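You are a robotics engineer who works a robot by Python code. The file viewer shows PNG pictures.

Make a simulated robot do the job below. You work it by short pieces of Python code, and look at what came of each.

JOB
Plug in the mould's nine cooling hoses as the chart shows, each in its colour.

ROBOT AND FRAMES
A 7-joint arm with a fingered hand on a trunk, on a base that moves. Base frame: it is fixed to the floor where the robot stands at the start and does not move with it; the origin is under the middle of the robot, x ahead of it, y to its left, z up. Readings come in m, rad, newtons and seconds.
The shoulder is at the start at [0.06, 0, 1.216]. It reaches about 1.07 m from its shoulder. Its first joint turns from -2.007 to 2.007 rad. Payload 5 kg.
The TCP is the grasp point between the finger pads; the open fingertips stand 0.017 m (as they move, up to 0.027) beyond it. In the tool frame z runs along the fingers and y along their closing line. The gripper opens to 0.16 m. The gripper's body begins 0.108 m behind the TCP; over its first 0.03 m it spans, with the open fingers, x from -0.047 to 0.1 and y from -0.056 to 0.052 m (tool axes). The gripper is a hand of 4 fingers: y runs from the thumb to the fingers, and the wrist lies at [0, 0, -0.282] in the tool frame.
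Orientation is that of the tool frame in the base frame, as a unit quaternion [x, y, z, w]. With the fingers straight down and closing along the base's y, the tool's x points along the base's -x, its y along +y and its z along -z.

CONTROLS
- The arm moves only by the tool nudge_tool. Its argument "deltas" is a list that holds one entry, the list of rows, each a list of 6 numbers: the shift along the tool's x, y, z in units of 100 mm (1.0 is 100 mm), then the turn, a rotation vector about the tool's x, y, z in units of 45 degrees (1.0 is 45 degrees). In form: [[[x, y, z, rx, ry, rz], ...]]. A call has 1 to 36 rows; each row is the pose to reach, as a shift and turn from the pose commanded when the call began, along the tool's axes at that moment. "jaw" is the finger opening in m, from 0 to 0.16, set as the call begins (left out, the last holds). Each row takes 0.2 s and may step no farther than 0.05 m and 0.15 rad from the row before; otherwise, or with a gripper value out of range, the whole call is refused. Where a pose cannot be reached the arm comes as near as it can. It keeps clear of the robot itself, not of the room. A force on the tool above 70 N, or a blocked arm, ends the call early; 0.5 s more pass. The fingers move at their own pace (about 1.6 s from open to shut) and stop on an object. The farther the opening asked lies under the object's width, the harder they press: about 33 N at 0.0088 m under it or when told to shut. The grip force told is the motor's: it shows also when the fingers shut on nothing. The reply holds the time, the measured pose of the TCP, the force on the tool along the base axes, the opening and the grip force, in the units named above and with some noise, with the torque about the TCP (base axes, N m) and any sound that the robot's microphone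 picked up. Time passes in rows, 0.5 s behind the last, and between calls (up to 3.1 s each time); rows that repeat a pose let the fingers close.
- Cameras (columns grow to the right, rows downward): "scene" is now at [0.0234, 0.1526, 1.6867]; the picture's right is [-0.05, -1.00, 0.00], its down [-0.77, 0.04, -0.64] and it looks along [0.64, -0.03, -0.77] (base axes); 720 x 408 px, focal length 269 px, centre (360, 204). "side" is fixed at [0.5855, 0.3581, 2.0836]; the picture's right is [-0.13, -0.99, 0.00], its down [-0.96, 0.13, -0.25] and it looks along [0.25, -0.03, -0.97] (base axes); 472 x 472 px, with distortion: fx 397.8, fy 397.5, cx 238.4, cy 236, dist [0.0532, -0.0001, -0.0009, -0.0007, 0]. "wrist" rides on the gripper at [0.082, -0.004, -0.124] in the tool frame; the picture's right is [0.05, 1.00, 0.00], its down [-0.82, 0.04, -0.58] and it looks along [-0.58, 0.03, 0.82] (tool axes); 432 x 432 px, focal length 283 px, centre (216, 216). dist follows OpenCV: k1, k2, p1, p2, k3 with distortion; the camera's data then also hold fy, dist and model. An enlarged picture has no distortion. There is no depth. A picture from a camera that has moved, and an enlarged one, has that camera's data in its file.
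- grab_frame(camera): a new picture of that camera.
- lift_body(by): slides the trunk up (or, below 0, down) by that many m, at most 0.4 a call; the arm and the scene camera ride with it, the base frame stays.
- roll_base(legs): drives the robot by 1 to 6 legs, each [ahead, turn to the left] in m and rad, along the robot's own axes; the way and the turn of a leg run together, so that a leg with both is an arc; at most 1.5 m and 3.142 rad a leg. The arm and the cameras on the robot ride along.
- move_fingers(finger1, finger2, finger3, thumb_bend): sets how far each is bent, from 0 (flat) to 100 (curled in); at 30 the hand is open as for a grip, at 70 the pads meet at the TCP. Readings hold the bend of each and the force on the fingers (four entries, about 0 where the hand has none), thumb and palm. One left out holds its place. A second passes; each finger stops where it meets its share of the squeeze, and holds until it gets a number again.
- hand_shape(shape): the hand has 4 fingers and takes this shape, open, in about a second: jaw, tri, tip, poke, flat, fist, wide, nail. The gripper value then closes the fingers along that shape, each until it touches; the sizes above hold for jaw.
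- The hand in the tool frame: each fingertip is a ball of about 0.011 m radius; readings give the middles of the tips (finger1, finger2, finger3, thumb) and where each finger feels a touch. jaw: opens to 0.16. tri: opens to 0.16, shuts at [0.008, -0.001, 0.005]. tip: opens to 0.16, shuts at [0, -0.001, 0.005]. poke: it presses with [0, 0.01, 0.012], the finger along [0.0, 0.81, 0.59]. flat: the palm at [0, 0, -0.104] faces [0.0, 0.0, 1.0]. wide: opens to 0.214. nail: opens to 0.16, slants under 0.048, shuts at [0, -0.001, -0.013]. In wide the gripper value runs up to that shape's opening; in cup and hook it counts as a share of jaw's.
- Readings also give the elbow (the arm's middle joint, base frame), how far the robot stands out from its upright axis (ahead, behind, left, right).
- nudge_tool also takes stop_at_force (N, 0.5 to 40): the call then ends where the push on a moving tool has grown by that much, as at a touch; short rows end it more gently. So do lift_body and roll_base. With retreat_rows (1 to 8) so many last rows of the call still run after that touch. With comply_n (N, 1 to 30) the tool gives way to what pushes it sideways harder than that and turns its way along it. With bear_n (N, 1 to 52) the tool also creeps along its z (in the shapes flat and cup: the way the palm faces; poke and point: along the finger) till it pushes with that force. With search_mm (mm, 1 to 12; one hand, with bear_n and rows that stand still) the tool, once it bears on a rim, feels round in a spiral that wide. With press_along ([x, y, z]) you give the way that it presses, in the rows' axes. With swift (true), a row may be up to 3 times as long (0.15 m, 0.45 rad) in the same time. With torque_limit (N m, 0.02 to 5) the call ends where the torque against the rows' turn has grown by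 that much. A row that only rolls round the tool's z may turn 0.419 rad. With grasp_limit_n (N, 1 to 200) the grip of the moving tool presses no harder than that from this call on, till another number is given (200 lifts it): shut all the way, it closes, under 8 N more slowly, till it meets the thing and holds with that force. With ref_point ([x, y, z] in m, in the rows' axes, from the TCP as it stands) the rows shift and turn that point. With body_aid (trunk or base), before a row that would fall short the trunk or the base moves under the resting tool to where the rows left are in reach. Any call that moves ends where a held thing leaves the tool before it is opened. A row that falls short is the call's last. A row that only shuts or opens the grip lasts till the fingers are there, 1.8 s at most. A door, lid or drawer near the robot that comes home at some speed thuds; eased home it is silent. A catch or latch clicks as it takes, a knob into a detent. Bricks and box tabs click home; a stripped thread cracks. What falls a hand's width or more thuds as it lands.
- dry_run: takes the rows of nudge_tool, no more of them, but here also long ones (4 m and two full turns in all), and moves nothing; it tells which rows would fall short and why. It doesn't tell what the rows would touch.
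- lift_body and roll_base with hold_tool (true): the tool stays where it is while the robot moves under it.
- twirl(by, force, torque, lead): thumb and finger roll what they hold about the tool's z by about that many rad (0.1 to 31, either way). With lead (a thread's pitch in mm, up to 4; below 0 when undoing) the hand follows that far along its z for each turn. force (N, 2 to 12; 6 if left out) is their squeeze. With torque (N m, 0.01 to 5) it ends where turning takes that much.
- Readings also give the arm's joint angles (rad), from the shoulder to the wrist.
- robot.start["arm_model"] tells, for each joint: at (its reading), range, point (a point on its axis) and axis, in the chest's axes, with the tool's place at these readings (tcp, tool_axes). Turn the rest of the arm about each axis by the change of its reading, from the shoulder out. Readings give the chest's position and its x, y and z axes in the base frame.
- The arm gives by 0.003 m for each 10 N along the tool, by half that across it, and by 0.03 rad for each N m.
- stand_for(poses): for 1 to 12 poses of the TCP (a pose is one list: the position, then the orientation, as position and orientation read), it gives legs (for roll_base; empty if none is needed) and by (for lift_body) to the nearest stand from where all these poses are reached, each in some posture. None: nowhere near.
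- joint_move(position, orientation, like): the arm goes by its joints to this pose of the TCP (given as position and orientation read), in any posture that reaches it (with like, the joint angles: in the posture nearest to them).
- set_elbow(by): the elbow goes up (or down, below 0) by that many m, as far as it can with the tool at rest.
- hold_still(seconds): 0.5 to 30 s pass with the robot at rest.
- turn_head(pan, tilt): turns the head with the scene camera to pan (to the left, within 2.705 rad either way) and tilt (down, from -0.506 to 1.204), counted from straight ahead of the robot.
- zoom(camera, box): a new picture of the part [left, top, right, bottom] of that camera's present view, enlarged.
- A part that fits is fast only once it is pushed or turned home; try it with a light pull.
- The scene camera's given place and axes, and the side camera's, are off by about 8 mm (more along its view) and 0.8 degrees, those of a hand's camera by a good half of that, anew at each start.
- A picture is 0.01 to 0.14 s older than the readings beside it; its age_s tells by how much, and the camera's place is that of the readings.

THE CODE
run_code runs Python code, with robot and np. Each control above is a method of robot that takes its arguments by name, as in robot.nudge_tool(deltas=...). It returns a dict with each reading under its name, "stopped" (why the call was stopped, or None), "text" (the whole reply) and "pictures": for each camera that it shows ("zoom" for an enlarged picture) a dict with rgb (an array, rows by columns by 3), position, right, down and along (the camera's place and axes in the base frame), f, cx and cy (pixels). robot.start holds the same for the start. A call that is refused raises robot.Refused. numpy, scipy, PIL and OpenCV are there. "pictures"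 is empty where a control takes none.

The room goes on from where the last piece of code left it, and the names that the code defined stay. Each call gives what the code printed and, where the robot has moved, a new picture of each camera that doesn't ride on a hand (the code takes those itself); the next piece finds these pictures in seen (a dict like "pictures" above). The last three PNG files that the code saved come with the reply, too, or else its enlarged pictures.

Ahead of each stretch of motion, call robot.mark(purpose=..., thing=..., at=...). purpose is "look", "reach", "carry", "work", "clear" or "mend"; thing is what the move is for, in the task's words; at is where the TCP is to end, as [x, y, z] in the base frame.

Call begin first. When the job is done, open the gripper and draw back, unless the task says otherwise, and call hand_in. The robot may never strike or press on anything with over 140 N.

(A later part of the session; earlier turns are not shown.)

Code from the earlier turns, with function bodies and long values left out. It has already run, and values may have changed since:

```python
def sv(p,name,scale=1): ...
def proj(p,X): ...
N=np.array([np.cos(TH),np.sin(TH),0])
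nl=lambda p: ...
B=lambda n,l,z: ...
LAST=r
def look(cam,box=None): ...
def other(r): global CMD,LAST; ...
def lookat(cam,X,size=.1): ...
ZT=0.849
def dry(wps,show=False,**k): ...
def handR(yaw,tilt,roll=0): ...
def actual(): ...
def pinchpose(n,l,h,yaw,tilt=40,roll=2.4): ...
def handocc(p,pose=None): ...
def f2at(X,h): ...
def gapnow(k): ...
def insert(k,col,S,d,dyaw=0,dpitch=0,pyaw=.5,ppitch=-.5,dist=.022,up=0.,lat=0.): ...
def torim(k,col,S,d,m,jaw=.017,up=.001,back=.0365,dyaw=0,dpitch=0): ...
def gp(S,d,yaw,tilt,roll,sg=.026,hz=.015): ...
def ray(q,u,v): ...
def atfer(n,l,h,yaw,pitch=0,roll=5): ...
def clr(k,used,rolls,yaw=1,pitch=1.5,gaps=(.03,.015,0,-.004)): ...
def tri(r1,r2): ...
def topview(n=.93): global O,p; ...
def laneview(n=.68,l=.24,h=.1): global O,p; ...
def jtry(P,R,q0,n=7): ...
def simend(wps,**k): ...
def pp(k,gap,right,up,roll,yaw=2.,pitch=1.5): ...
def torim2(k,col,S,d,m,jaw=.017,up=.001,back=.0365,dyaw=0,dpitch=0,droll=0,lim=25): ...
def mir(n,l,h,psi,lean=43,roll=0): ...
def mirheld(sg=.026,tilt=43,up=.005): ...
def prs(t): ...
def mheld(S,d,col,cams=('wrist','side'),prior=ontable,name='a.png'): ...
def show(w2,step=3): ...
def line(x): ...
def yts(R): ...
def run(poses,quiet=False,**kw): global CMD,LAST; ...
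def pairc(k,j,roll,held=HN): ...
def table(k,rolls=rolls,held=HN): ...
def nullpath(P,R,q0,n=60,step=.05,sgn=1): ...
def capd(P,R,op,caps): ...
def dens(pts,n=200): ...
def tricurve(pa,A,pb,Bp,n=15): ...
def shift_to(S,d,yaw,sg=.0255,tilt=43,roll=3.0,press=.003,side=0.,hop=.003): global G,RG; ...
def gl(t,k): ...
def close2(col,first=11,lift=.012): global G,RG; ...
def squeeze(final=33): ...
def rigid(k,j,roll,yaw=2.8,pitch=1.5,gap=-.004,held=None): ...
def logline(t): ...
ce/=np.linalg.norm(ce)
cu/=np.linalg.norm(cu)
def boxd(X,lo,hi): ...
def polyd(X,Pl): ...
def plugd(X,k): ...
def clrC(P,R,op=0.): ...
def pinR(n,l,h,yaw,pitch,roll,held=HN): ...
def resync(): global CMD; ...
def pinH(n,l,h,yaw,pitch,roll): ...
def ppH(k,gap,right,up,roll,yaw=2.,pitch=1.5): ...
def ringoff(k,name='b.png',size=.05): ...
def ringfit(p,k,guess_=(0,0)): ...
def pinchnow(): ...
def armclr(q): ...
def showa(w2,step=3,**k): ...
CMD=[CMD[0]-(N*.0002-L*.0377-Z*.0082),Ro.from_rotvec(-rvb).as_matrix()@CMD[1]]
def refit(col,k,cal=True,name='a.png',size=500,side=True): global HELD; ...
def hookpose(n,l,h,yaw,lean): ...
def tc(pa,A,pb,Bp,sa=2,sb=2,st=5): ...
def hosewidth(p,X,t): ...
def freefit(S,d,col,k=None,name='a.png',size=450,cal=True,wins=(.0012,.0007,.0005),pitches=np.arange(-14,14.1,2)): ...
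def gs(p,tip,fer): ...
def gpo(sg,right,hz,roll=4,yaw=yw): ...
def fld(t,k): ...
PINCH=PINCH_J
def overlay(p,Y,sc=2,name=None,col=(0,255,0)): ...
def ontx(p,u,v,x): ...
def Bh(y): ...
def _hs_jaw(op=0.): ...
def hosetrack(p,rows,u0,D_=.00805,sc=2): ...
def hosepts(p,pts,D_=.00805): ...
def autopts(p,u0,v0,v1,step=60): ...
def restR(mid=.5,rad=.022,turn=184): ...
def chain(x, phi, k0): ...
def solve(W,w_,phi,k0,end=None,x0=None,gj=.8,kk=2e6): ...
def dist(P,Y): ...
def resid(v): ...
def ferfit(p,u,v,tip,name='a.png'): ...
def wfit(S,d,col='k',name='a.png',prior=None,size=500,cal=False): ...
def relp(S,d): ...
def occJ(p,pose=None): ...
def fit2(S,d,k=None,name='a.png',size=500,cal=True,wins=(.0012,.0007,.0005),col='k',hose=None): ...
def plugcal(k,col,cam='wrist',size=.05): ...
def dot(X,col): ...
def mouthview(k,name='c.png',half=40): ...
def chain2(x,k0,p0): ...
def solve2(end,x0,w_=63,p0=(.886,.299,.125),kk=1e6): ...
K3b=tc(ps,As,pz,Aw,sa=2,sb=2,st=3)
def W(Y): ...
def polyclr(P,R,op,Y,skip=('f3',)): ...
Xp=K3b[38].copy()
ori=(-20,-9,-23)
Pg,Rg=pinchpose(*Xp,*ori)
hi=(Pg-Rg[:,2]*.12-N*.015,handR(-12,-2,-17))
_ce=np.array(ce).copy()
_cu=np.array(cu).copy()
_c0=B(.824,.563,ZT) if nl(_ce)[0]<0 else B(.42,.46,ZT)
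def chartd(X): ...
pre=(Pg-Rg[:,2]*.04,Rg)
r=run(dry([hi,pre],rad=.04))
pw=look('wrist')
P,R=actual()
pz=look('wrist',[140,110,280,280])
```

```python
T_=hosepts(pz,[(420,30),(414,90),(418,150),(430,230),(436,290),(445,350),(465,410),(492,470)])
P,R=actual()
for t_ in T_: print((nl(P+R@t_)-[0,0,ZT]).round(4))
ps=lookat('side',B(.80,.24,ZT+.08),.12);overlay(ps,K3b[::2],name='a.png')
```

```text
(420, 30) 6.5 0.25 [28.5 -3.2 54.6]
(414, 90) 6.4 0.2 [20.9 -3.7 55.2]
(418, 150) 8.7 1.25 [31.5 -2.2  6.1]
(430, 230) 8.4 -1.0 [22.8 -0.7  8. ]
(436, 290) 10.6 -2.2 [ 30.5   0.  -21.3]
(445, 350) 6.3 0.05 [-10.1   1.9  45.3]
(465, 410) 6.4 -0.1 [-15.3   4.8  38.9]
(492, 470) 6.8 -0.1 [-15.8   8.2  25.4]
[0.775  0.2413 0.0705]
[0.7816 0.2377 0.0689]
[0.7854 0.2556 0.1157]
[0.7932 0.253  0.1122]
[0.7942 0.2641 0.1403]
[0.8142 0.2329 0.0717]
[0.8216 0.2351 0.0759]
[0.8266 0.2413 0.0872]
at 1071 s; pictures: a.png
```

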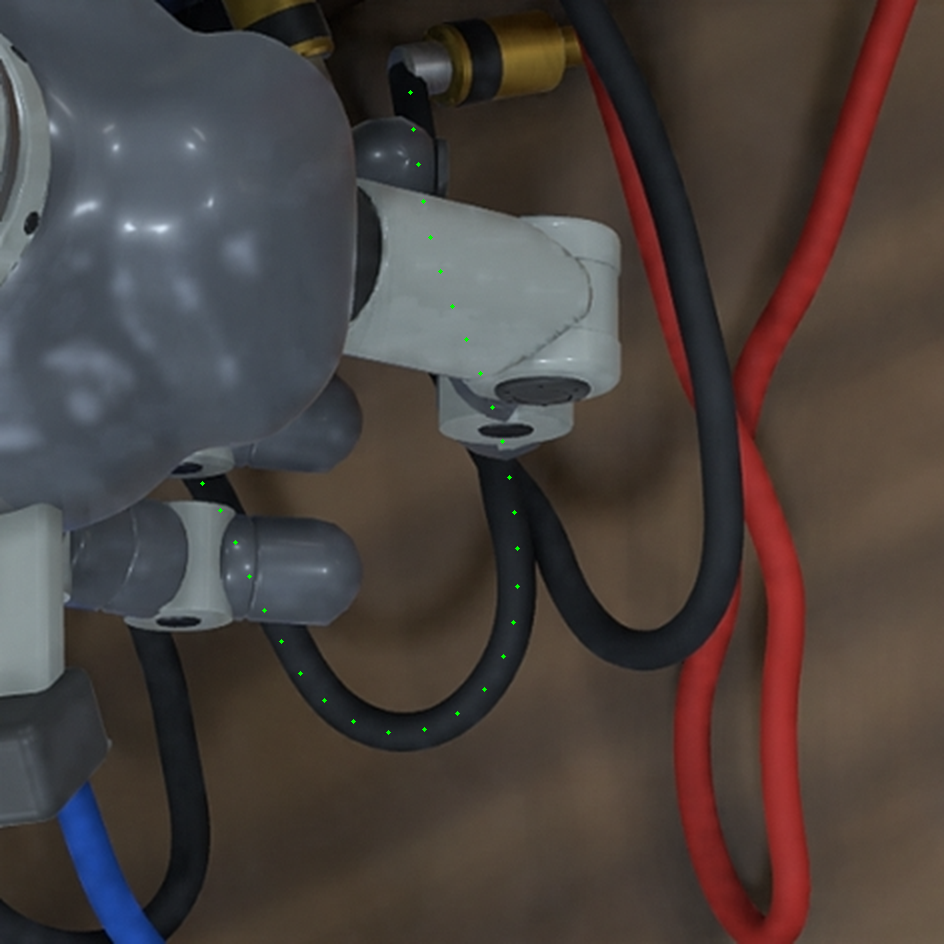

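```python
cl=np.array([(424,0),(417,50),(414,100),(418,150),(427,200),(433,250),(437,300),(445,350),(462,405),(488,465),(520,540),(548,620),(570,700)])/2-.25
def on_curtain(Y,ps,pw,cl):
    out=[]
    for y_ in Y:
        X=B(y_[0],y_[1],ZT+y_[2]);dv=X-ps['position'];dv/=np.linalg.norm(dv);best=None
        for s_ in np.arange(-.02,.02,.00025):
            u=np.array(proj(pw,X+dv*s_)).ravel();e=abs(u[0]-np.interp(u[1],cl[:,1],cl[:,0]))
            if best is None or e<best[0]: best=(e,s_)
        out.append(nl(X+dv*best[1])-[0,0,ZT])
    return np.array(out)
Yc=on_curtain(K3b[30:46],ps,pz,cl);print(Yc.round(4))
```

```text
[[0.7761 0.2414 0.0725]
 [0.7794 0.2399 0.0724]
 [0.783  0.2385 0.0721]
 [0.7865 0.2373 0.071 ]
 [0.7901 0.2362 0.0698]
 [0.7938 0.2351 0.0684]
 [0.7973 0.2343 0.0676]
 [0.8011 0.2334 0.0669]
 [0.8046 0.2327 0.0672]
 [0.8081 0.2321 0.0677]
 [0.8117 0.2316 0.0678]
 [0.8154 0.2313 0.0681]
 [0.8192 0.2311 0.0677]
 [0.8231 0.231  0.067 ]
 [0.8269 0.2311 0.0664]
 [0.831  0.231  0.0648]]
at 1071 s; pictures: none, as the robot has not moved
```

```python
Pg,Rg=pinchpose(.790,.2365,.0715,-20,-9,-23)
r=run(dry([(Pg-Rg[:,2]*.012,Rg),(Pg,Rg)],rad=.01)+[(Pg,Rg)])
P,R=actual();print(nl(P+R@PINCH)-[0,0,ZT])
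pz=look('wrist',[150,130,270,250]);overlay(pz,[nl(P+R@PINCH)-[0,0,ZT]],name='a.png');sv(look('wrist'),'b.png',2)
```

```text
t 1071.6 nl [0.7923 0.2394 0.9242] err [ 0.7161  0.6907 -0.613 ] F [0.7 0.1 0.3] T [ 0.09 -0.06 -0.06] gap 0.0377 grip 0.0 q [-0.74  1.46 -0.85  1.19 -1.96 -1.39  2.23]  
[0.7898 0.2379 0.0705]
at 1072 s; pictures: scene, side, a.png, b.png
```

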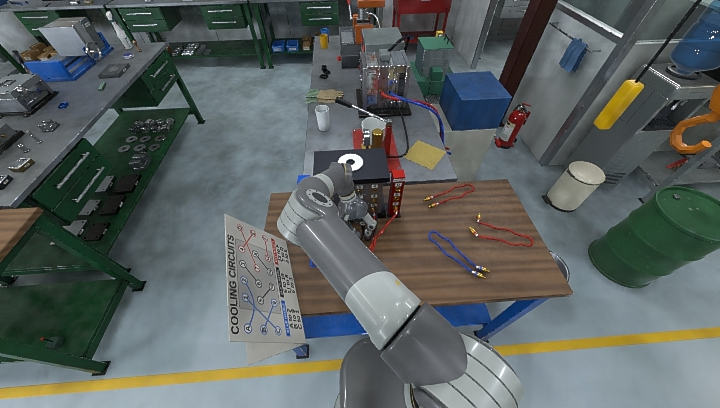

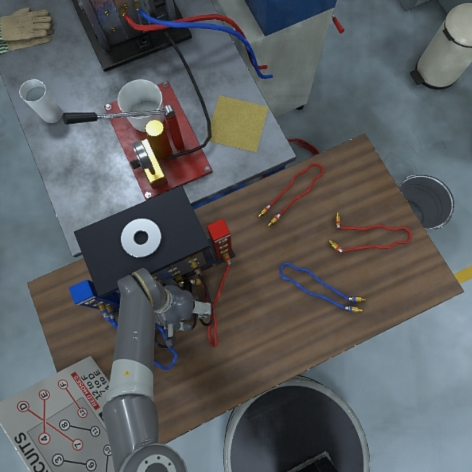

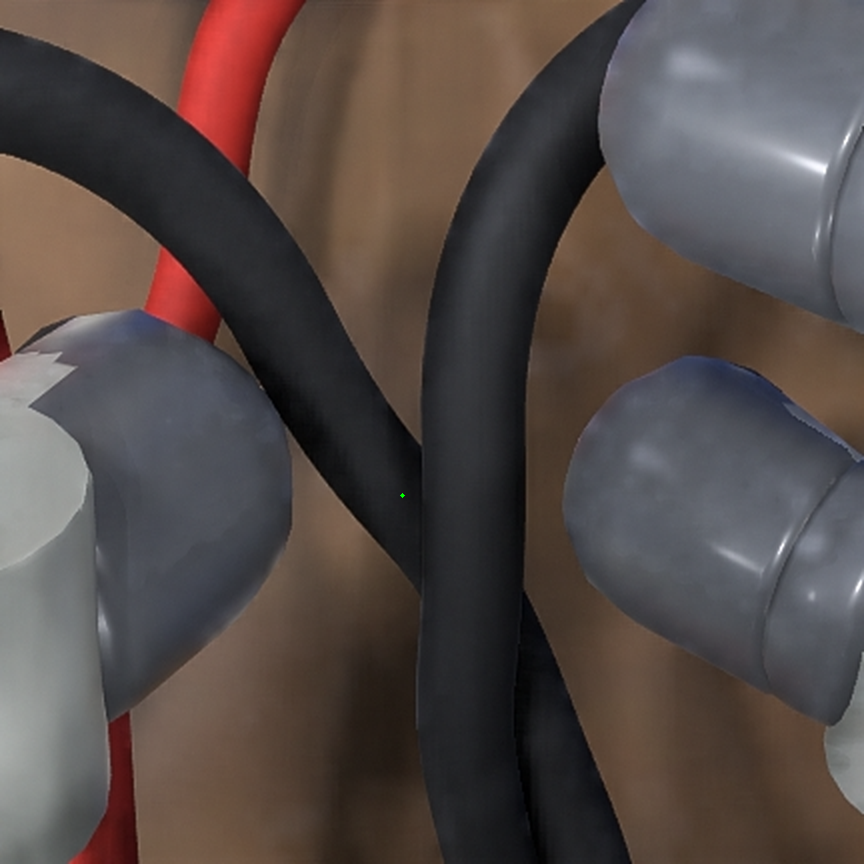

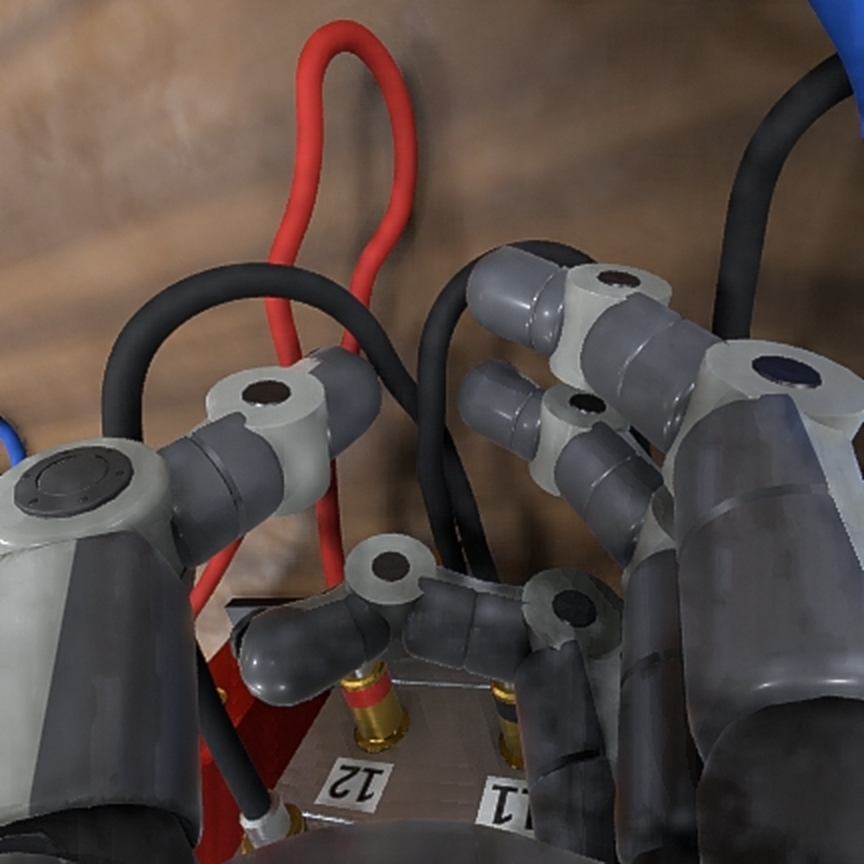

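```python
T_=hosepts(pz,[(500,250),(480,320),(473,390),(472,460),(472,520),(470,590),(467,660),(468,730)])
T2=hosepts(pz,[(190,170),(240,240),(285,310),(320,380),(360,450)])
```

```text
(500, 250) 7.8 0.2 [14.6  5.4 16.8]
(480, 320) 7.8 0.0 [ 9.9  4.2 14.5]
(473, 390) 7.6 0.0 [ 3.3  4.1 15.6]
(472, 460) 7.7 -0.05 [-0.4  4.2 11.1]
(472, 520) 11.7 1.95 [ 24.6   3.  -36.4]
(470, 590) 8.2 0.0 [-3.3  4.3 -2.2]
(467, 660) 10.4 -1.4 [ 11.1   3.5 -30.1]
(468, 730) 8.4 -0.3 [ -9.3   4.5 -10.9]
(190, 170) 8.0 1.5 [ 20.7 -17.3  14.3]
(240, 240) 7.6 0.6 [ 12.8 -14.3  19.8]
(285, 310) 7.4 0.5 [  6.2 -11.   21.6]
(320, 380) 7.2 0.3 [-0.8 -8.3 23.2]
(360, 450) 7.1 -0.15 [-6.9 -4.8 22.6]
at 1072 s; pictures: none, as the robot has not moved
```

```python
Pg=CMD[0]+Rg@np.array([0,.004,.0058])
r=run([(Pg,Rg)]*2)
pz=look('wrist',[150,130,270,250]);P,R=actual();overlay(pz,[nl(P+R@PINCH)-[0,0,ZT]],name='a.png')
```

```text
t 1072.3 nl [0.7919 0.2418 0.9178] err [ 0.4436  1.1297 -0.2671] F [1.5 0.  2.2] T [ 0.09 -0.08 -0.07] gap 0.0386 grip 0.1 q [-0.74  1.47 -0.84  1.18 -1.96 -1.39  2.23]
at 1072 s; pictures: scene, side, a.png
```

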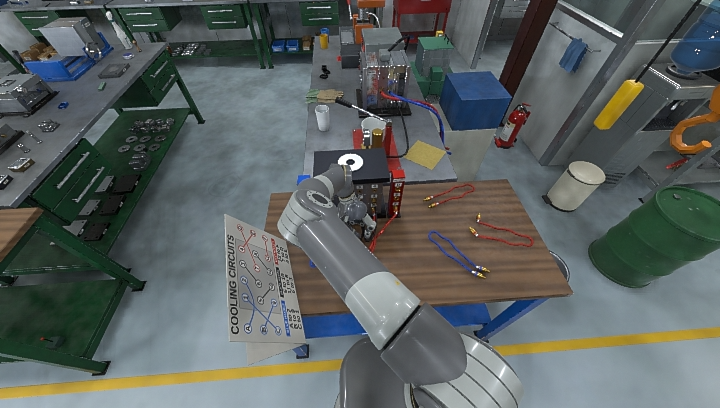

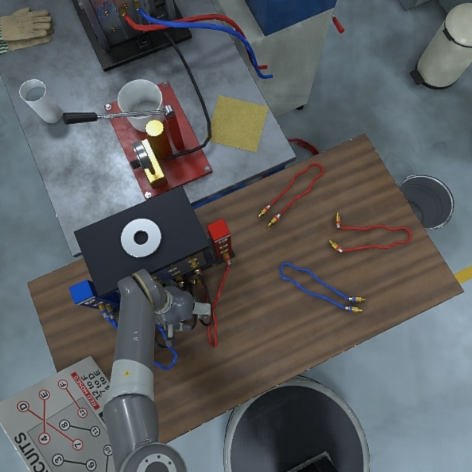

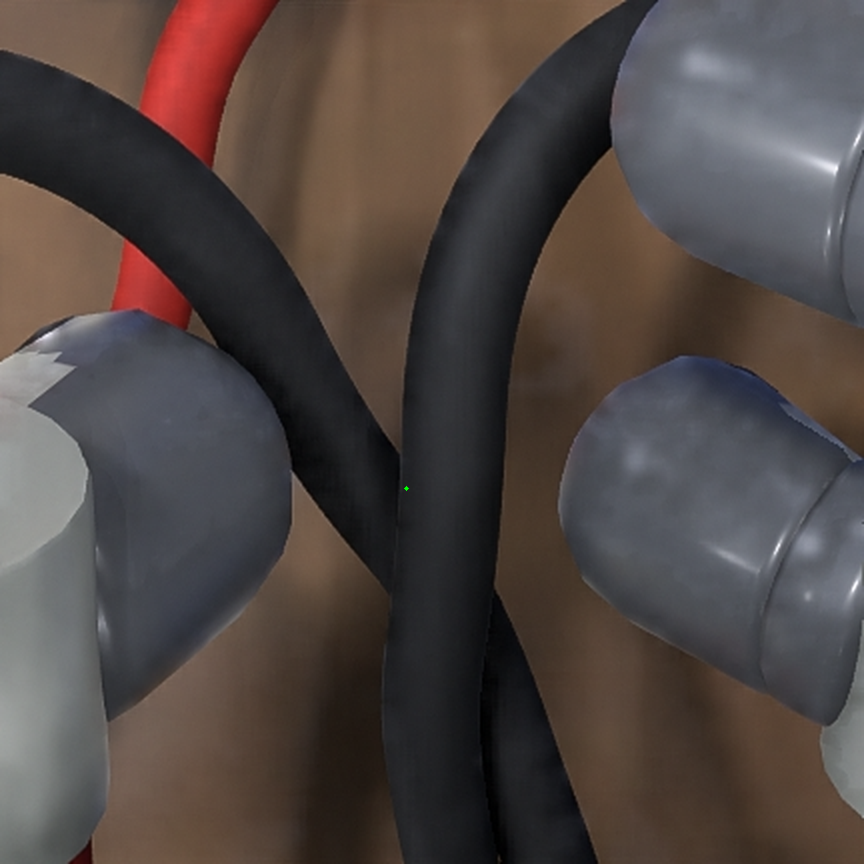

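```python
T_=hosepts(pz,[(483,250),(462,320),(455,380),(454,420),(452,450)])
print(LAST['finger forces'],LAST.get('touch'),LAST['fingertips'])
ps=lookat('side',B(.80,.27,ZT+.08),.2);sv(ps,'a.png',2);sv(look('wrist'),'b.png',2)
```

```text
(483, 250) 7.7 -0.05 [13.3  3.9 18.1]
(462, 320) 7.7 -0.15 [ 8.5  2.6 15.8]
(455, 380) 7.7 -0.05 [ 4.5  2.3 13.6]
(454, 420) 7.7 0.05 [ 1.8  2.4 12.1]
(452, 450) 8.5 0.45 [ 7.4  2.1 -1.7]
[0.0, 0.0, 0.1, 0.0, 0.0, 0.0] None [[0.0302, 0.0206, 0.0071], [-0.0003, 0.0203, 0.0068], [-0.0297, -0.0257, -0.0535], [0.0, -0.0228, 0.0035]]
at 1072 s; pictures: a.png, b.png
```

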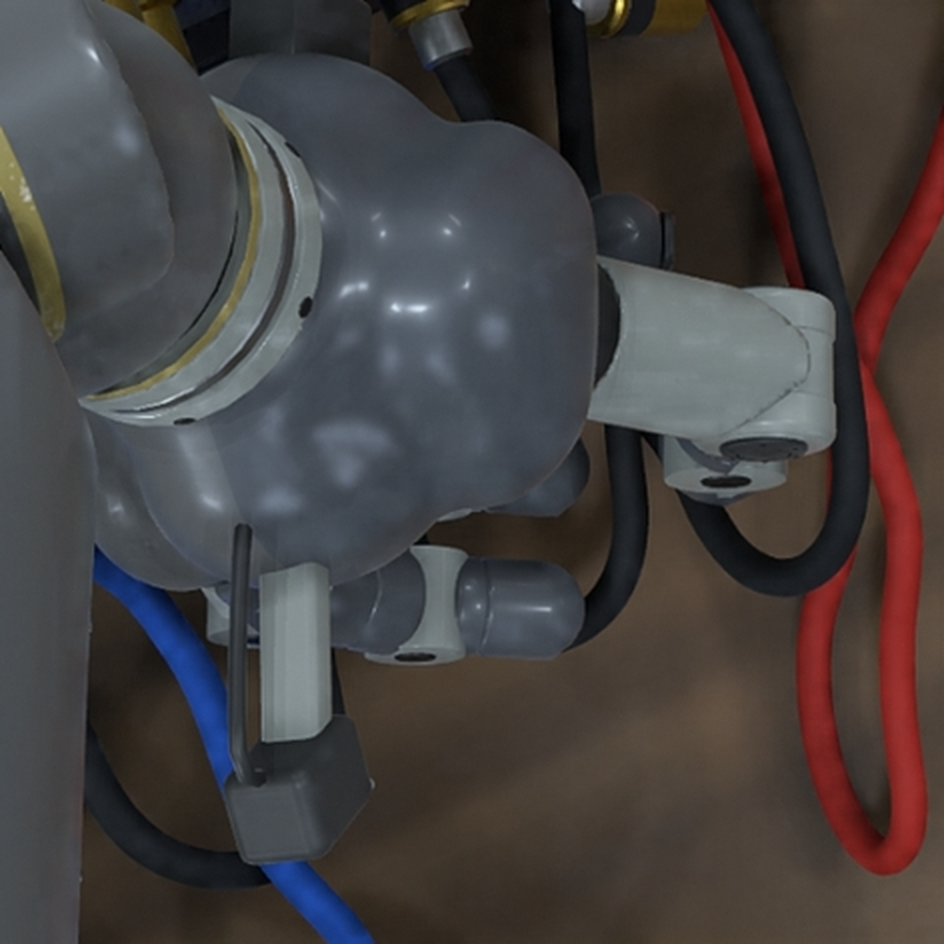

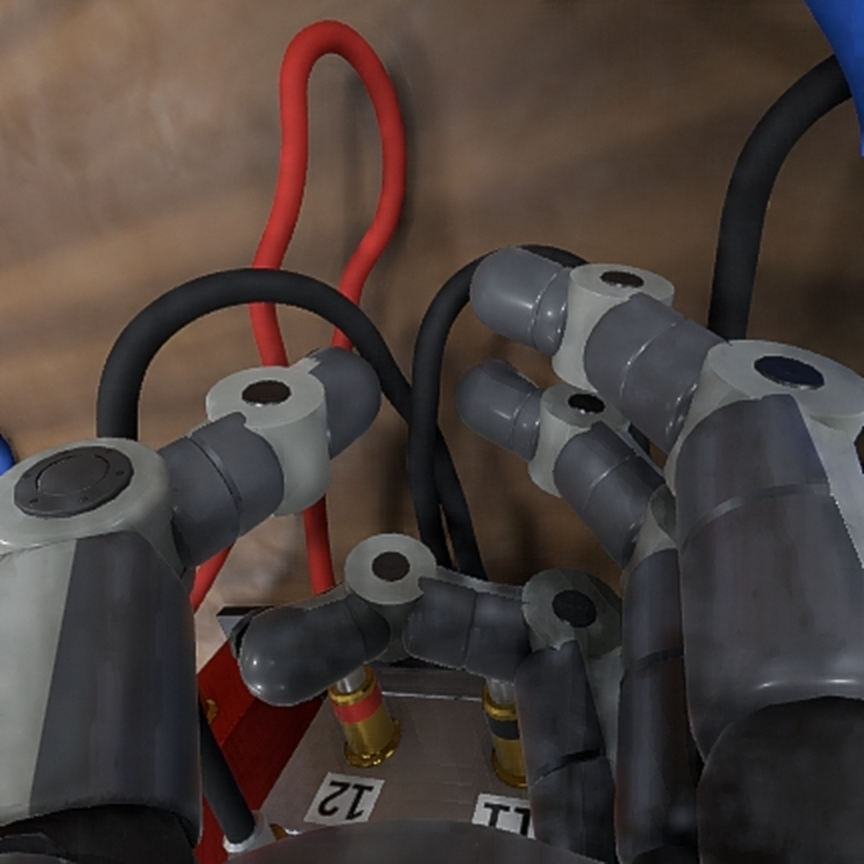

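```python
m=CMD[0]+CMD[1]@PINCH;x_=nl(m)-[0,0,ZT];print(x_)
Pg,Rg=pinchpose(x_[0]+.001,x_[1],x_[2],-20,-7,-10)
r=run(dry([(Pg,Rg)])+[(Pg,Rg)])
pz=look('wrist',[150,130,270,250]);P,R=actual();overlay(pz,[nl(P+R@PINCH)-[0,0,ZT]],name='a.png');sv(look('wrist'),'b.png',2)
```

```text
[0.7898 0.2385 0.0648]
t 1073.7 nl [0.7911 0.2409 0.917 ] err [-0.8547  1.1488 -1.5662] F [ 0.8 -0.9  0.4] T [-0.04  0.03  0.02] gap 0.0382 grip 0.0 q [-0.72  1.35 -0.8   1.41 -1.84 -1.16  1.88]
at 1074 s; pictures: scene, side, a.png, b.png
```

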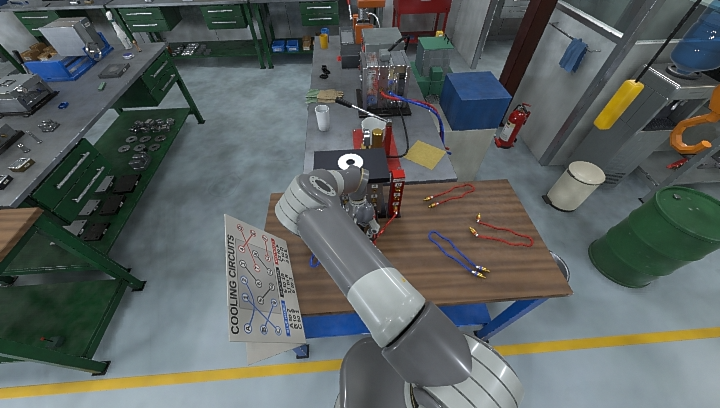

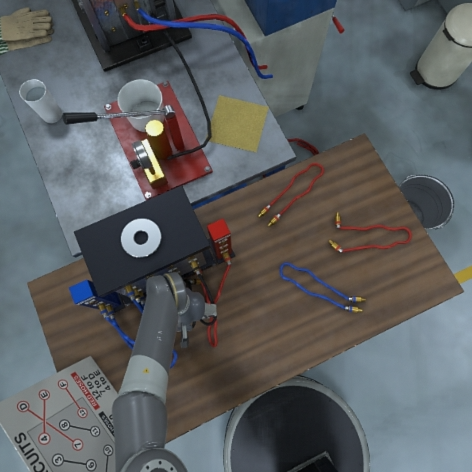

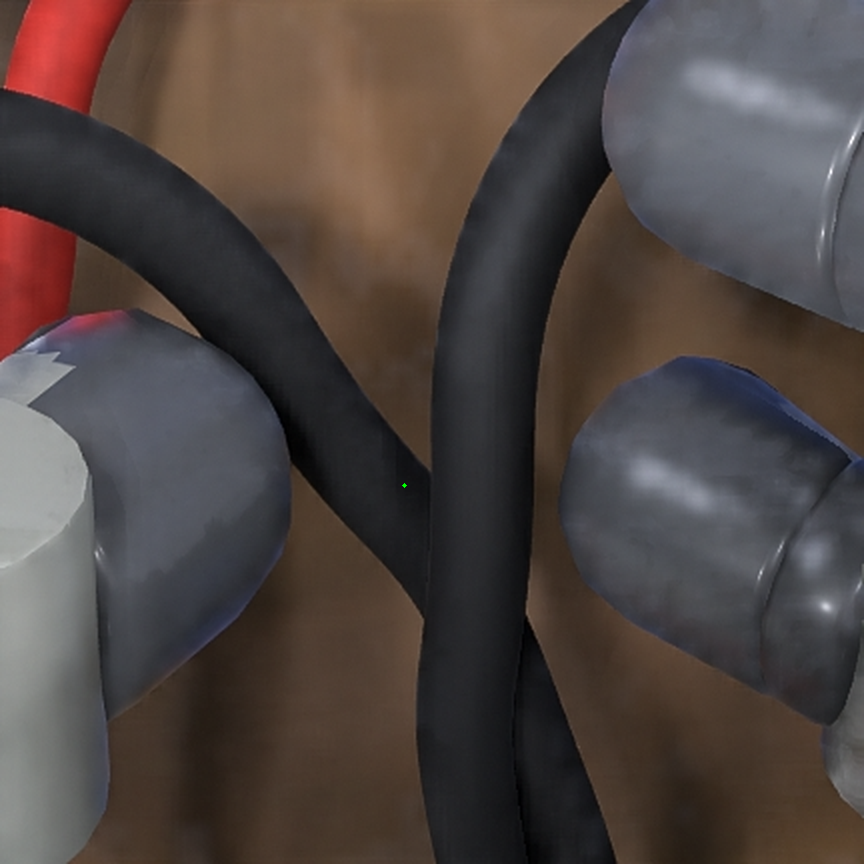

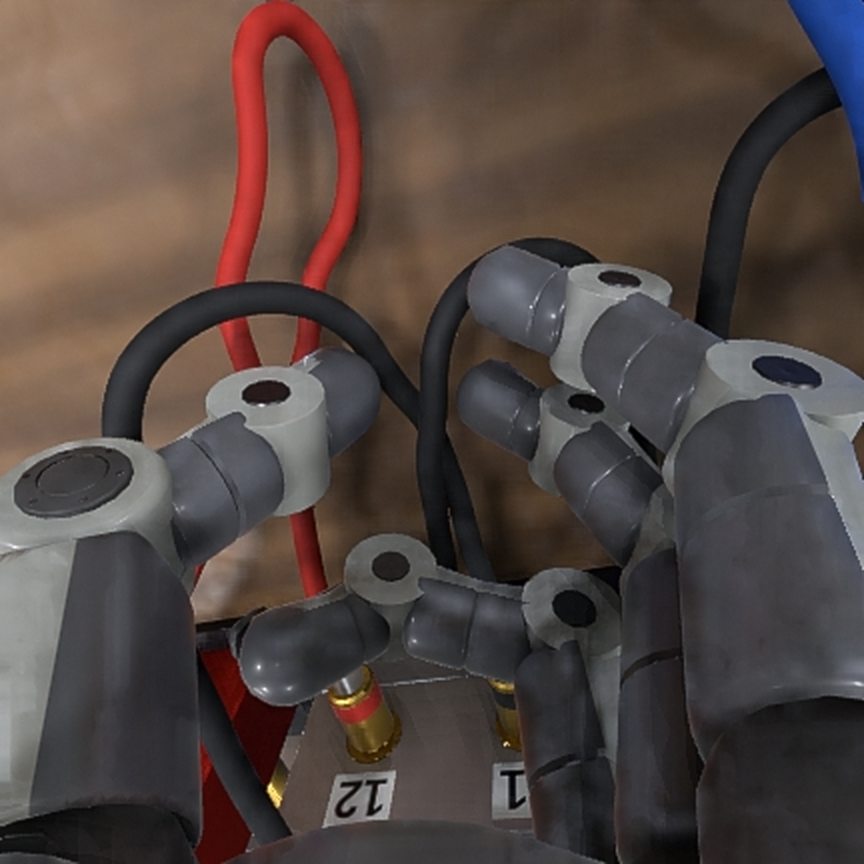

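```python
Pg=CMD[0]+Rg@np.array([-.012,.001,.0])
r=run([((CMD[0]+Pg)/2-Rg[:,2]*.002,Rg),(Pg,Rg),(Pg,Rg)])
pz=look('wrist',[150,130,270,250]);P,R=actual();overlay(pz,[nl(P+R@PINCH)-[0,0,ZT]],name='a.png');sv(look('wrist'),'b.png',2)
```

```text
t 1074.4 nl [0.8039 0.2369 0.9151] err [ 0.5638  0.4536 -1.9089] F [0.  0.  0.6] T [-0.04  0.01 -0.04] gap 0.0382 grip 0.0 q [-0.69  1.37 -0.8   1.36 -1.84 -1.18  1.91]
at 1074 s; pictures: scene, side, a.png, b.png
```

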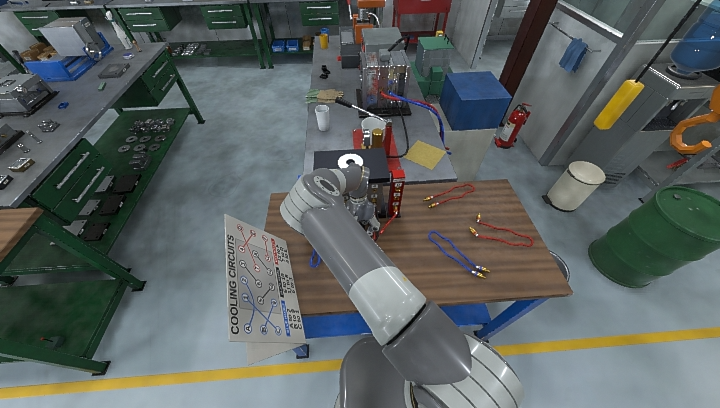

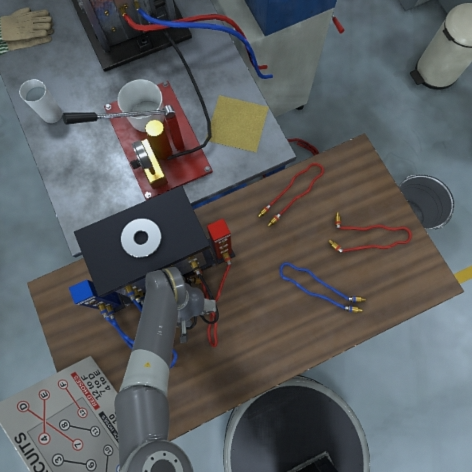

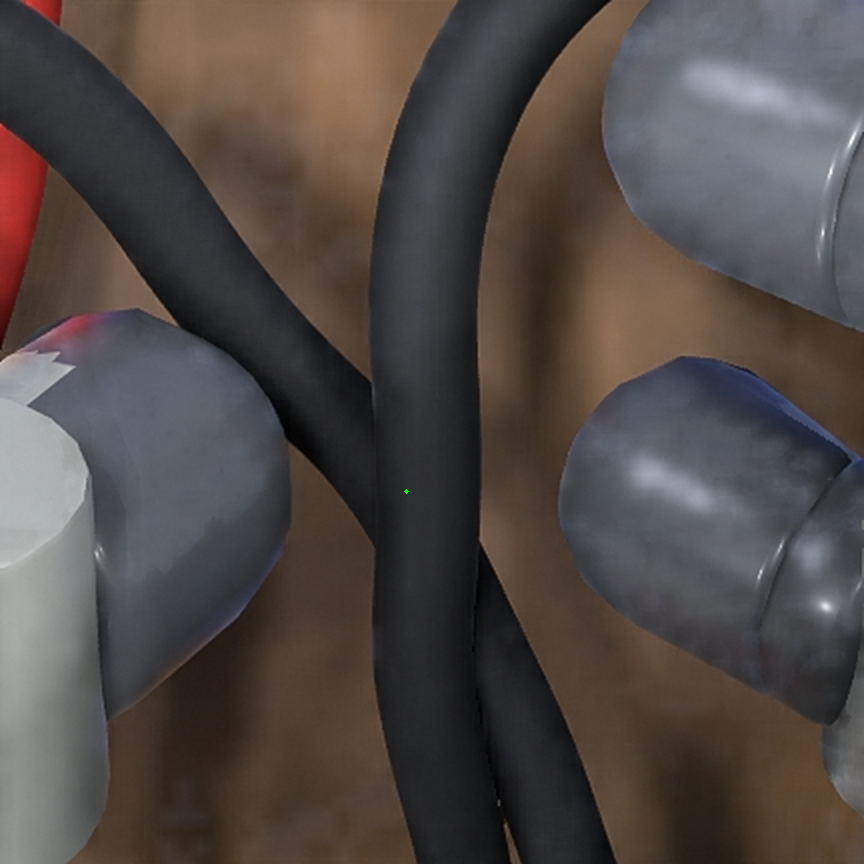

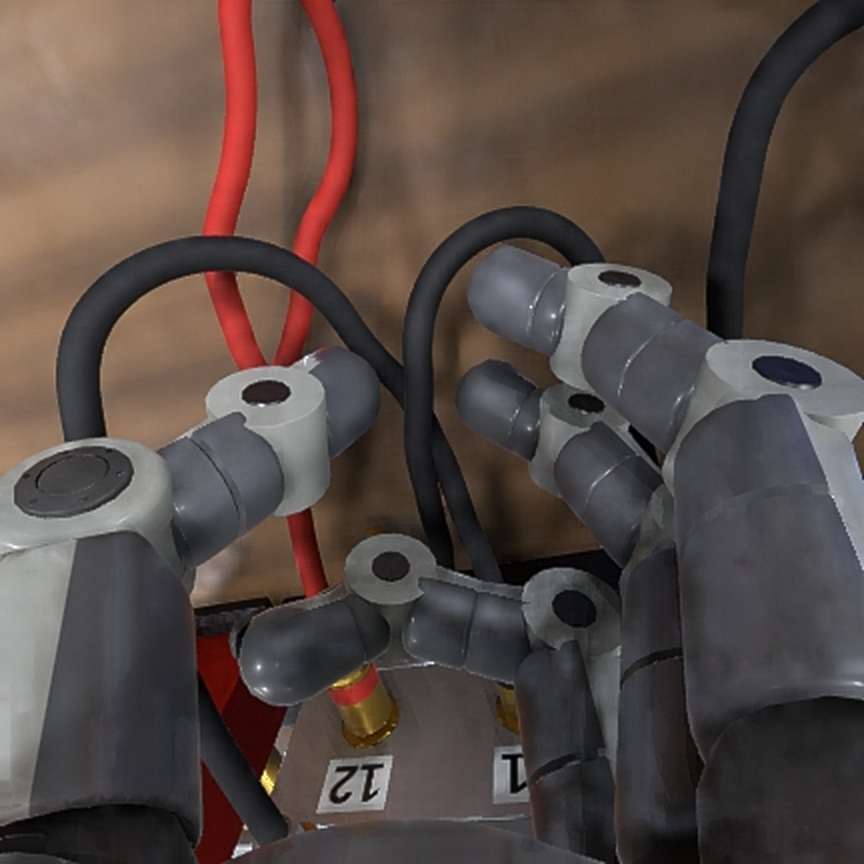

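```python
r=other(robot.move_fingers(finger2=78,thumb_bend=78));print(r['finger forces'],r['fingertips'],r['bend'])
pz=look('wrist',[150,130,270,250]);sv(pz,'a.png',2)
```

```text
[0.1, 0.0, 0.0, 0.0, 0.0, 0.0] [[0.0302, 0.0206, 0.0071], [0.0001, 0.0163, 0.0041], [-0.0297, -0.0257, -0.0535], [-0.0004, -0.0112, 0.0027]] [65.0, 68.0, 100.0, 69.0]
at 1075 s; pictures: scene, side, a.png
```

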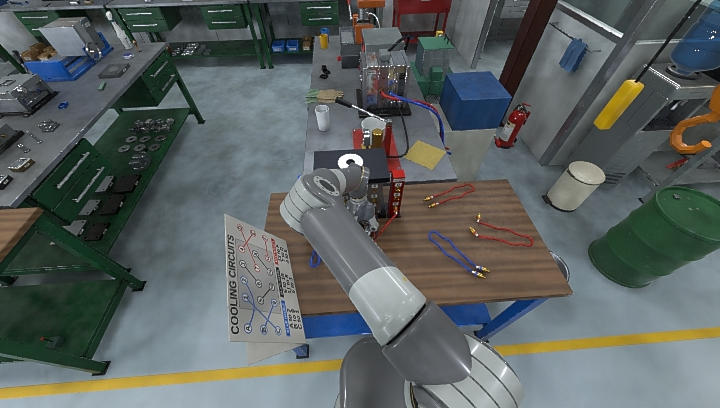

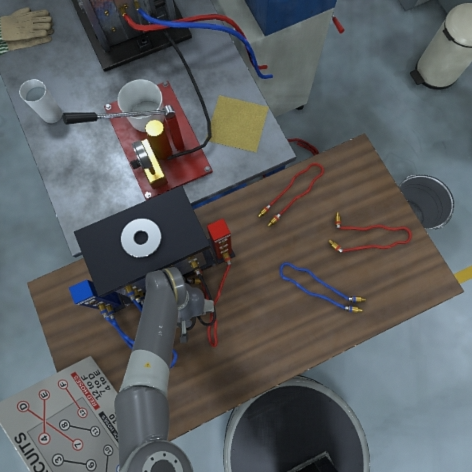

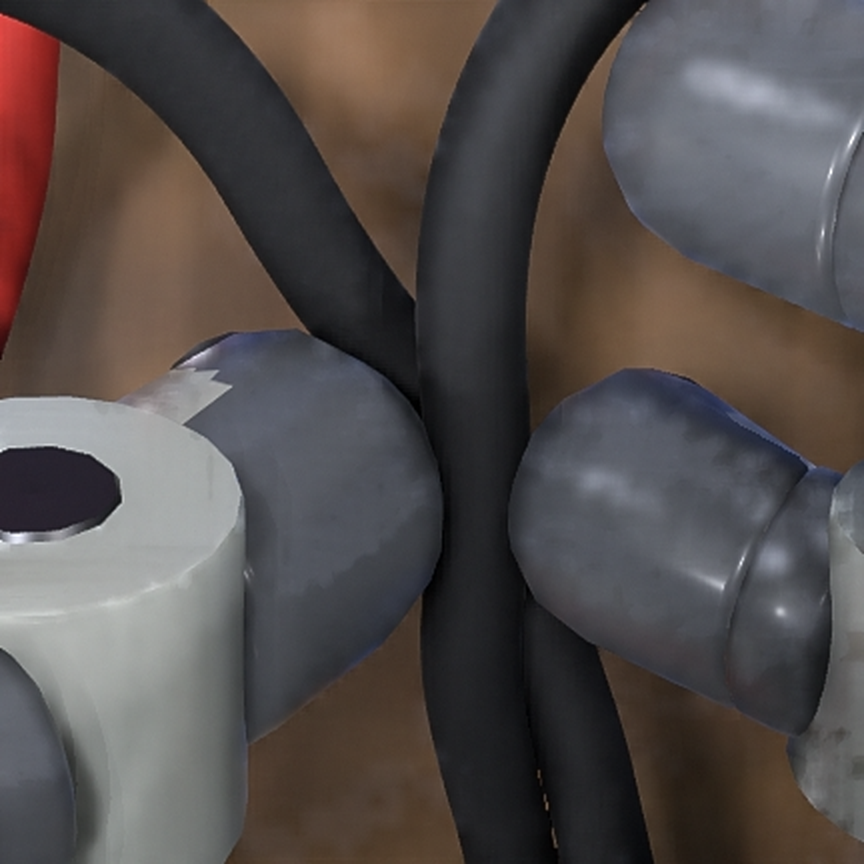

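```python
x_=nl(CMD[0]+CMD[1]@PINCH)-[0,0,ZT];print(x_)
tg=pinchpose(.785,.245,.15,-20,-3,-10)
robot.mark(purpose='carry',thing='third black hose, out of the 11-8 loop',at=tg[0].tolist())
r=run(dry([pinchpose(x_[0]-.003,x_[1]+.005,x_[2]+.035,-20,-7,-10),tg],vmax=.018,rad=.02));print(r['fingertips'],r['bend'])
sv(look('wrist'),'b.png',2);ps=lookat('side',B(.80,.24,ZT+.1),.26);sv(ps,'a.png',2)
```

```text
[0.8023 0.2351 0.0632]
t 1077.2 nl [0.7839 0.2468 1.002 ] err [-1.8439  0.4389 -1.8424] F [-0.4 -0.1 -0.8] T [0.02 0.08 0.  ] gap 0.029 grip 0.0 q [-0.83  1.18 -0.88  1.58 -1.88 -1.16  1.87]  
[[0.0302, 0.0206, 0.0071], [0.0006, 0.0173, 0.0038], [-0.0297, -0.0257, -0.0535], [-0.0004, -0.0112, 0.0027]] [65.0, 68.0, 100.0, 69.0]
at 1078 s; pictures: scene, side, b.png, a.png
```

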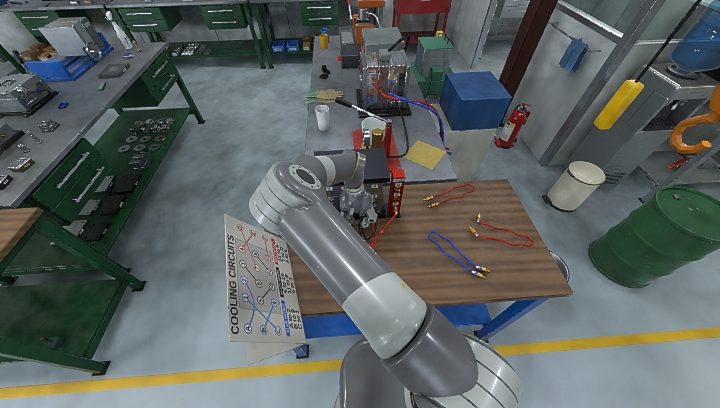

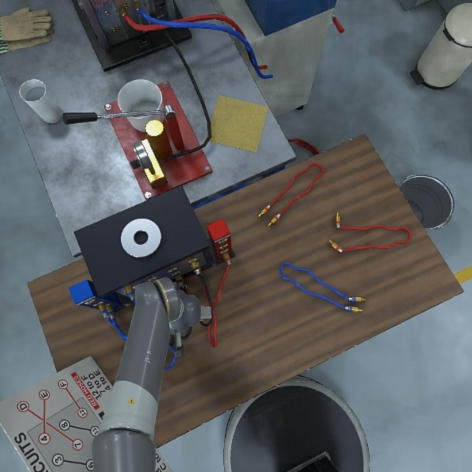

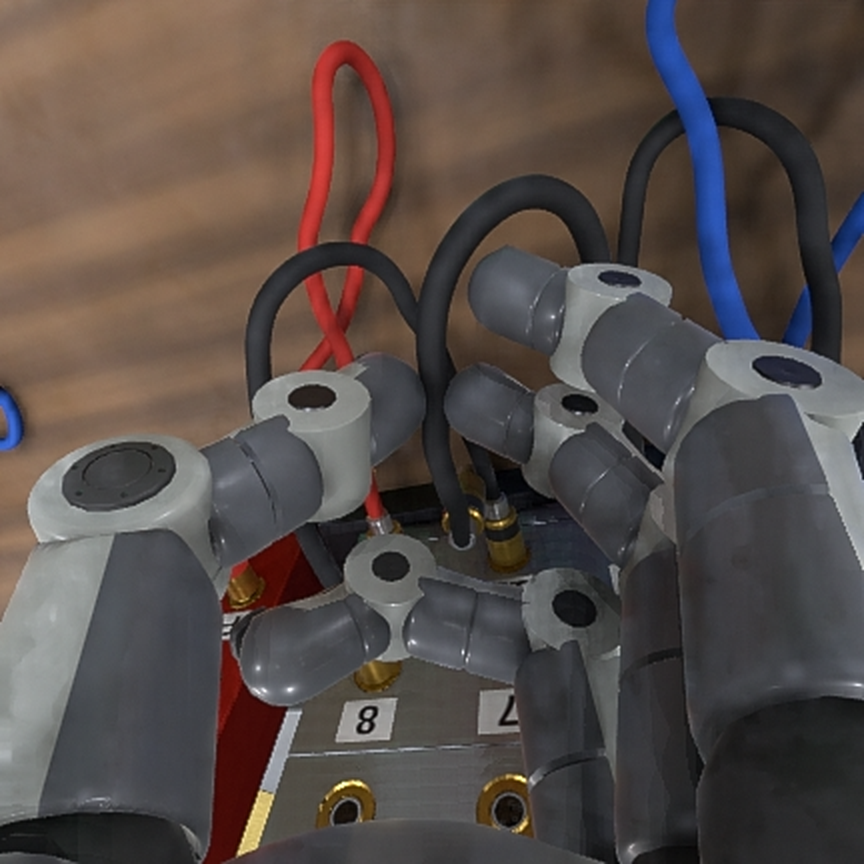

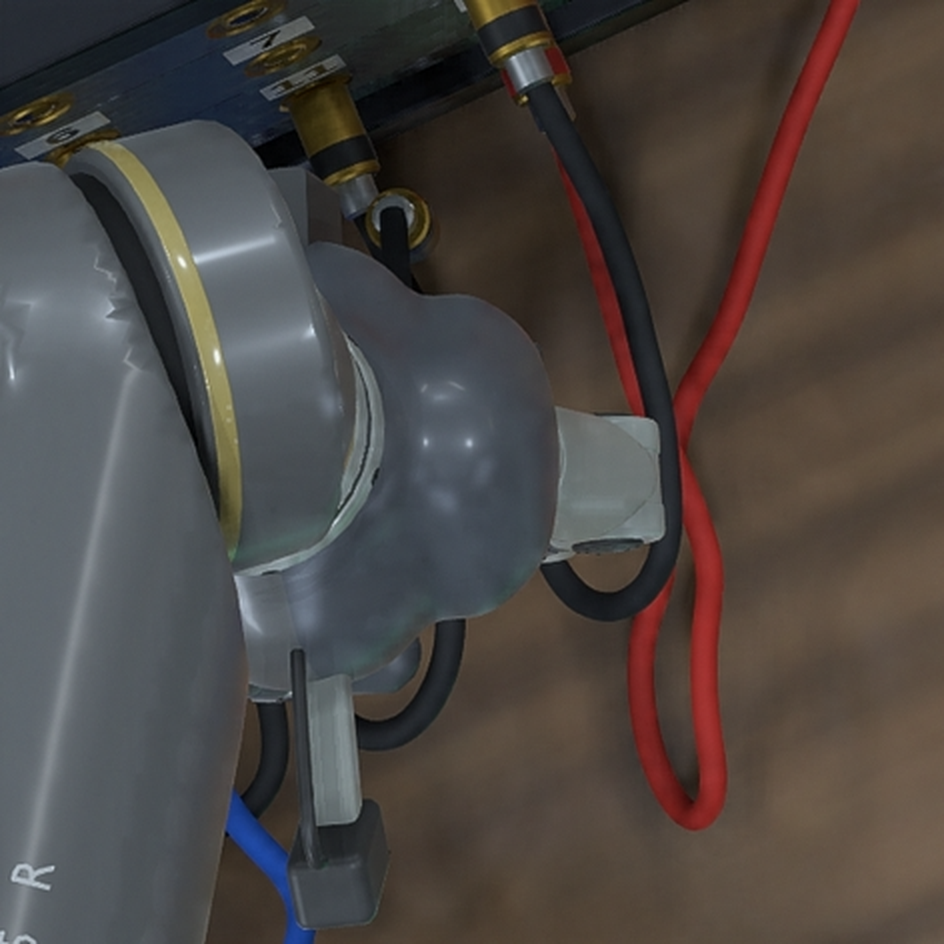

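```python
w=[pinchpose(.78,.245,.212,-28,6,-5),pinchpose(.772,.222,.222,-52,8,0),pinchpose(.768,.198,.205,-74,5,0)]
showa(w+[pinchpose(.768,.2,.15,-75,0,0)],step=4,vmax=.02)
robot.mark(purpose='carry',thing='third black hose, draped over hose 8',at=pinchpose(.768,.2,.15,-75,0,0)[0].tolist())
r=run(dry(w,vmax=.018,rad=.03));print(r['fingertips'],r['bend'])
sv(look('wrist'),'b.png',2);ps=lookat('side',B(.80,.2,ZT+.1),.26);sv(ps,'a.png',2)
```

```text
[0.784 0.245 0.163] [-0.86  1.15 -0.9   1.62 -1.87 -1.12  1.86  0.  ] (0.366, array([0.49, 0.39, 1.51])) (294, 'f1')
[0.776 0.235 0.216] [-0.98  1.02 -1.01  1.84 -1.81 -0.97  1.96  0.  ] (0.395, array([0.45, 0.4 , 1.56])) (327, 'f1')
[0.769 0.205 0.209] [-0.95  1.04 -1.03  1.87 -1.75 -0.98  2.36  0.  ] (0.413, array([0.46, 0.39, 1.56])) (350, 'cam')
[0.768 0.2   0.15 ] [-0.82  1.11 -0.91  1.83 -1.64 -0.97  2.38  0.  ] (0.405, array([0.5 , 0.37, 1.53])) (328, 'f1')
[0.768 0.2   0.15 ] [-0.82  1.11 -0.91  1.83 -1.64 -0.97  2.38  0.  ] (0.405, array([0.5 , 0.37, 1.53])) (328, 'f1')
13 every row is in reach
t 1080.7 nl [0.7674 0.1991 1.0589] err [-1.1749  0.4907 -0.1301] F [ 0.7  0.9 -0.4] T [0.01 0.04 0.  ] gap 0.0278 grip 0.0 q [-0.93  1.05 -1.02  1.87 -1.75 -0.99  2.46]  
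[[0.0302, 0.0206, 0.0071], [0.0004, 0.0173, 0.0035], [-0.0297, -0.0257, -0.0535], [0.0002, -0.0081, 0.0008]] [65.0, 67.0, 100.0, 70.0]
at 1082 s; pictures: scene, side, b.png, a.png
```

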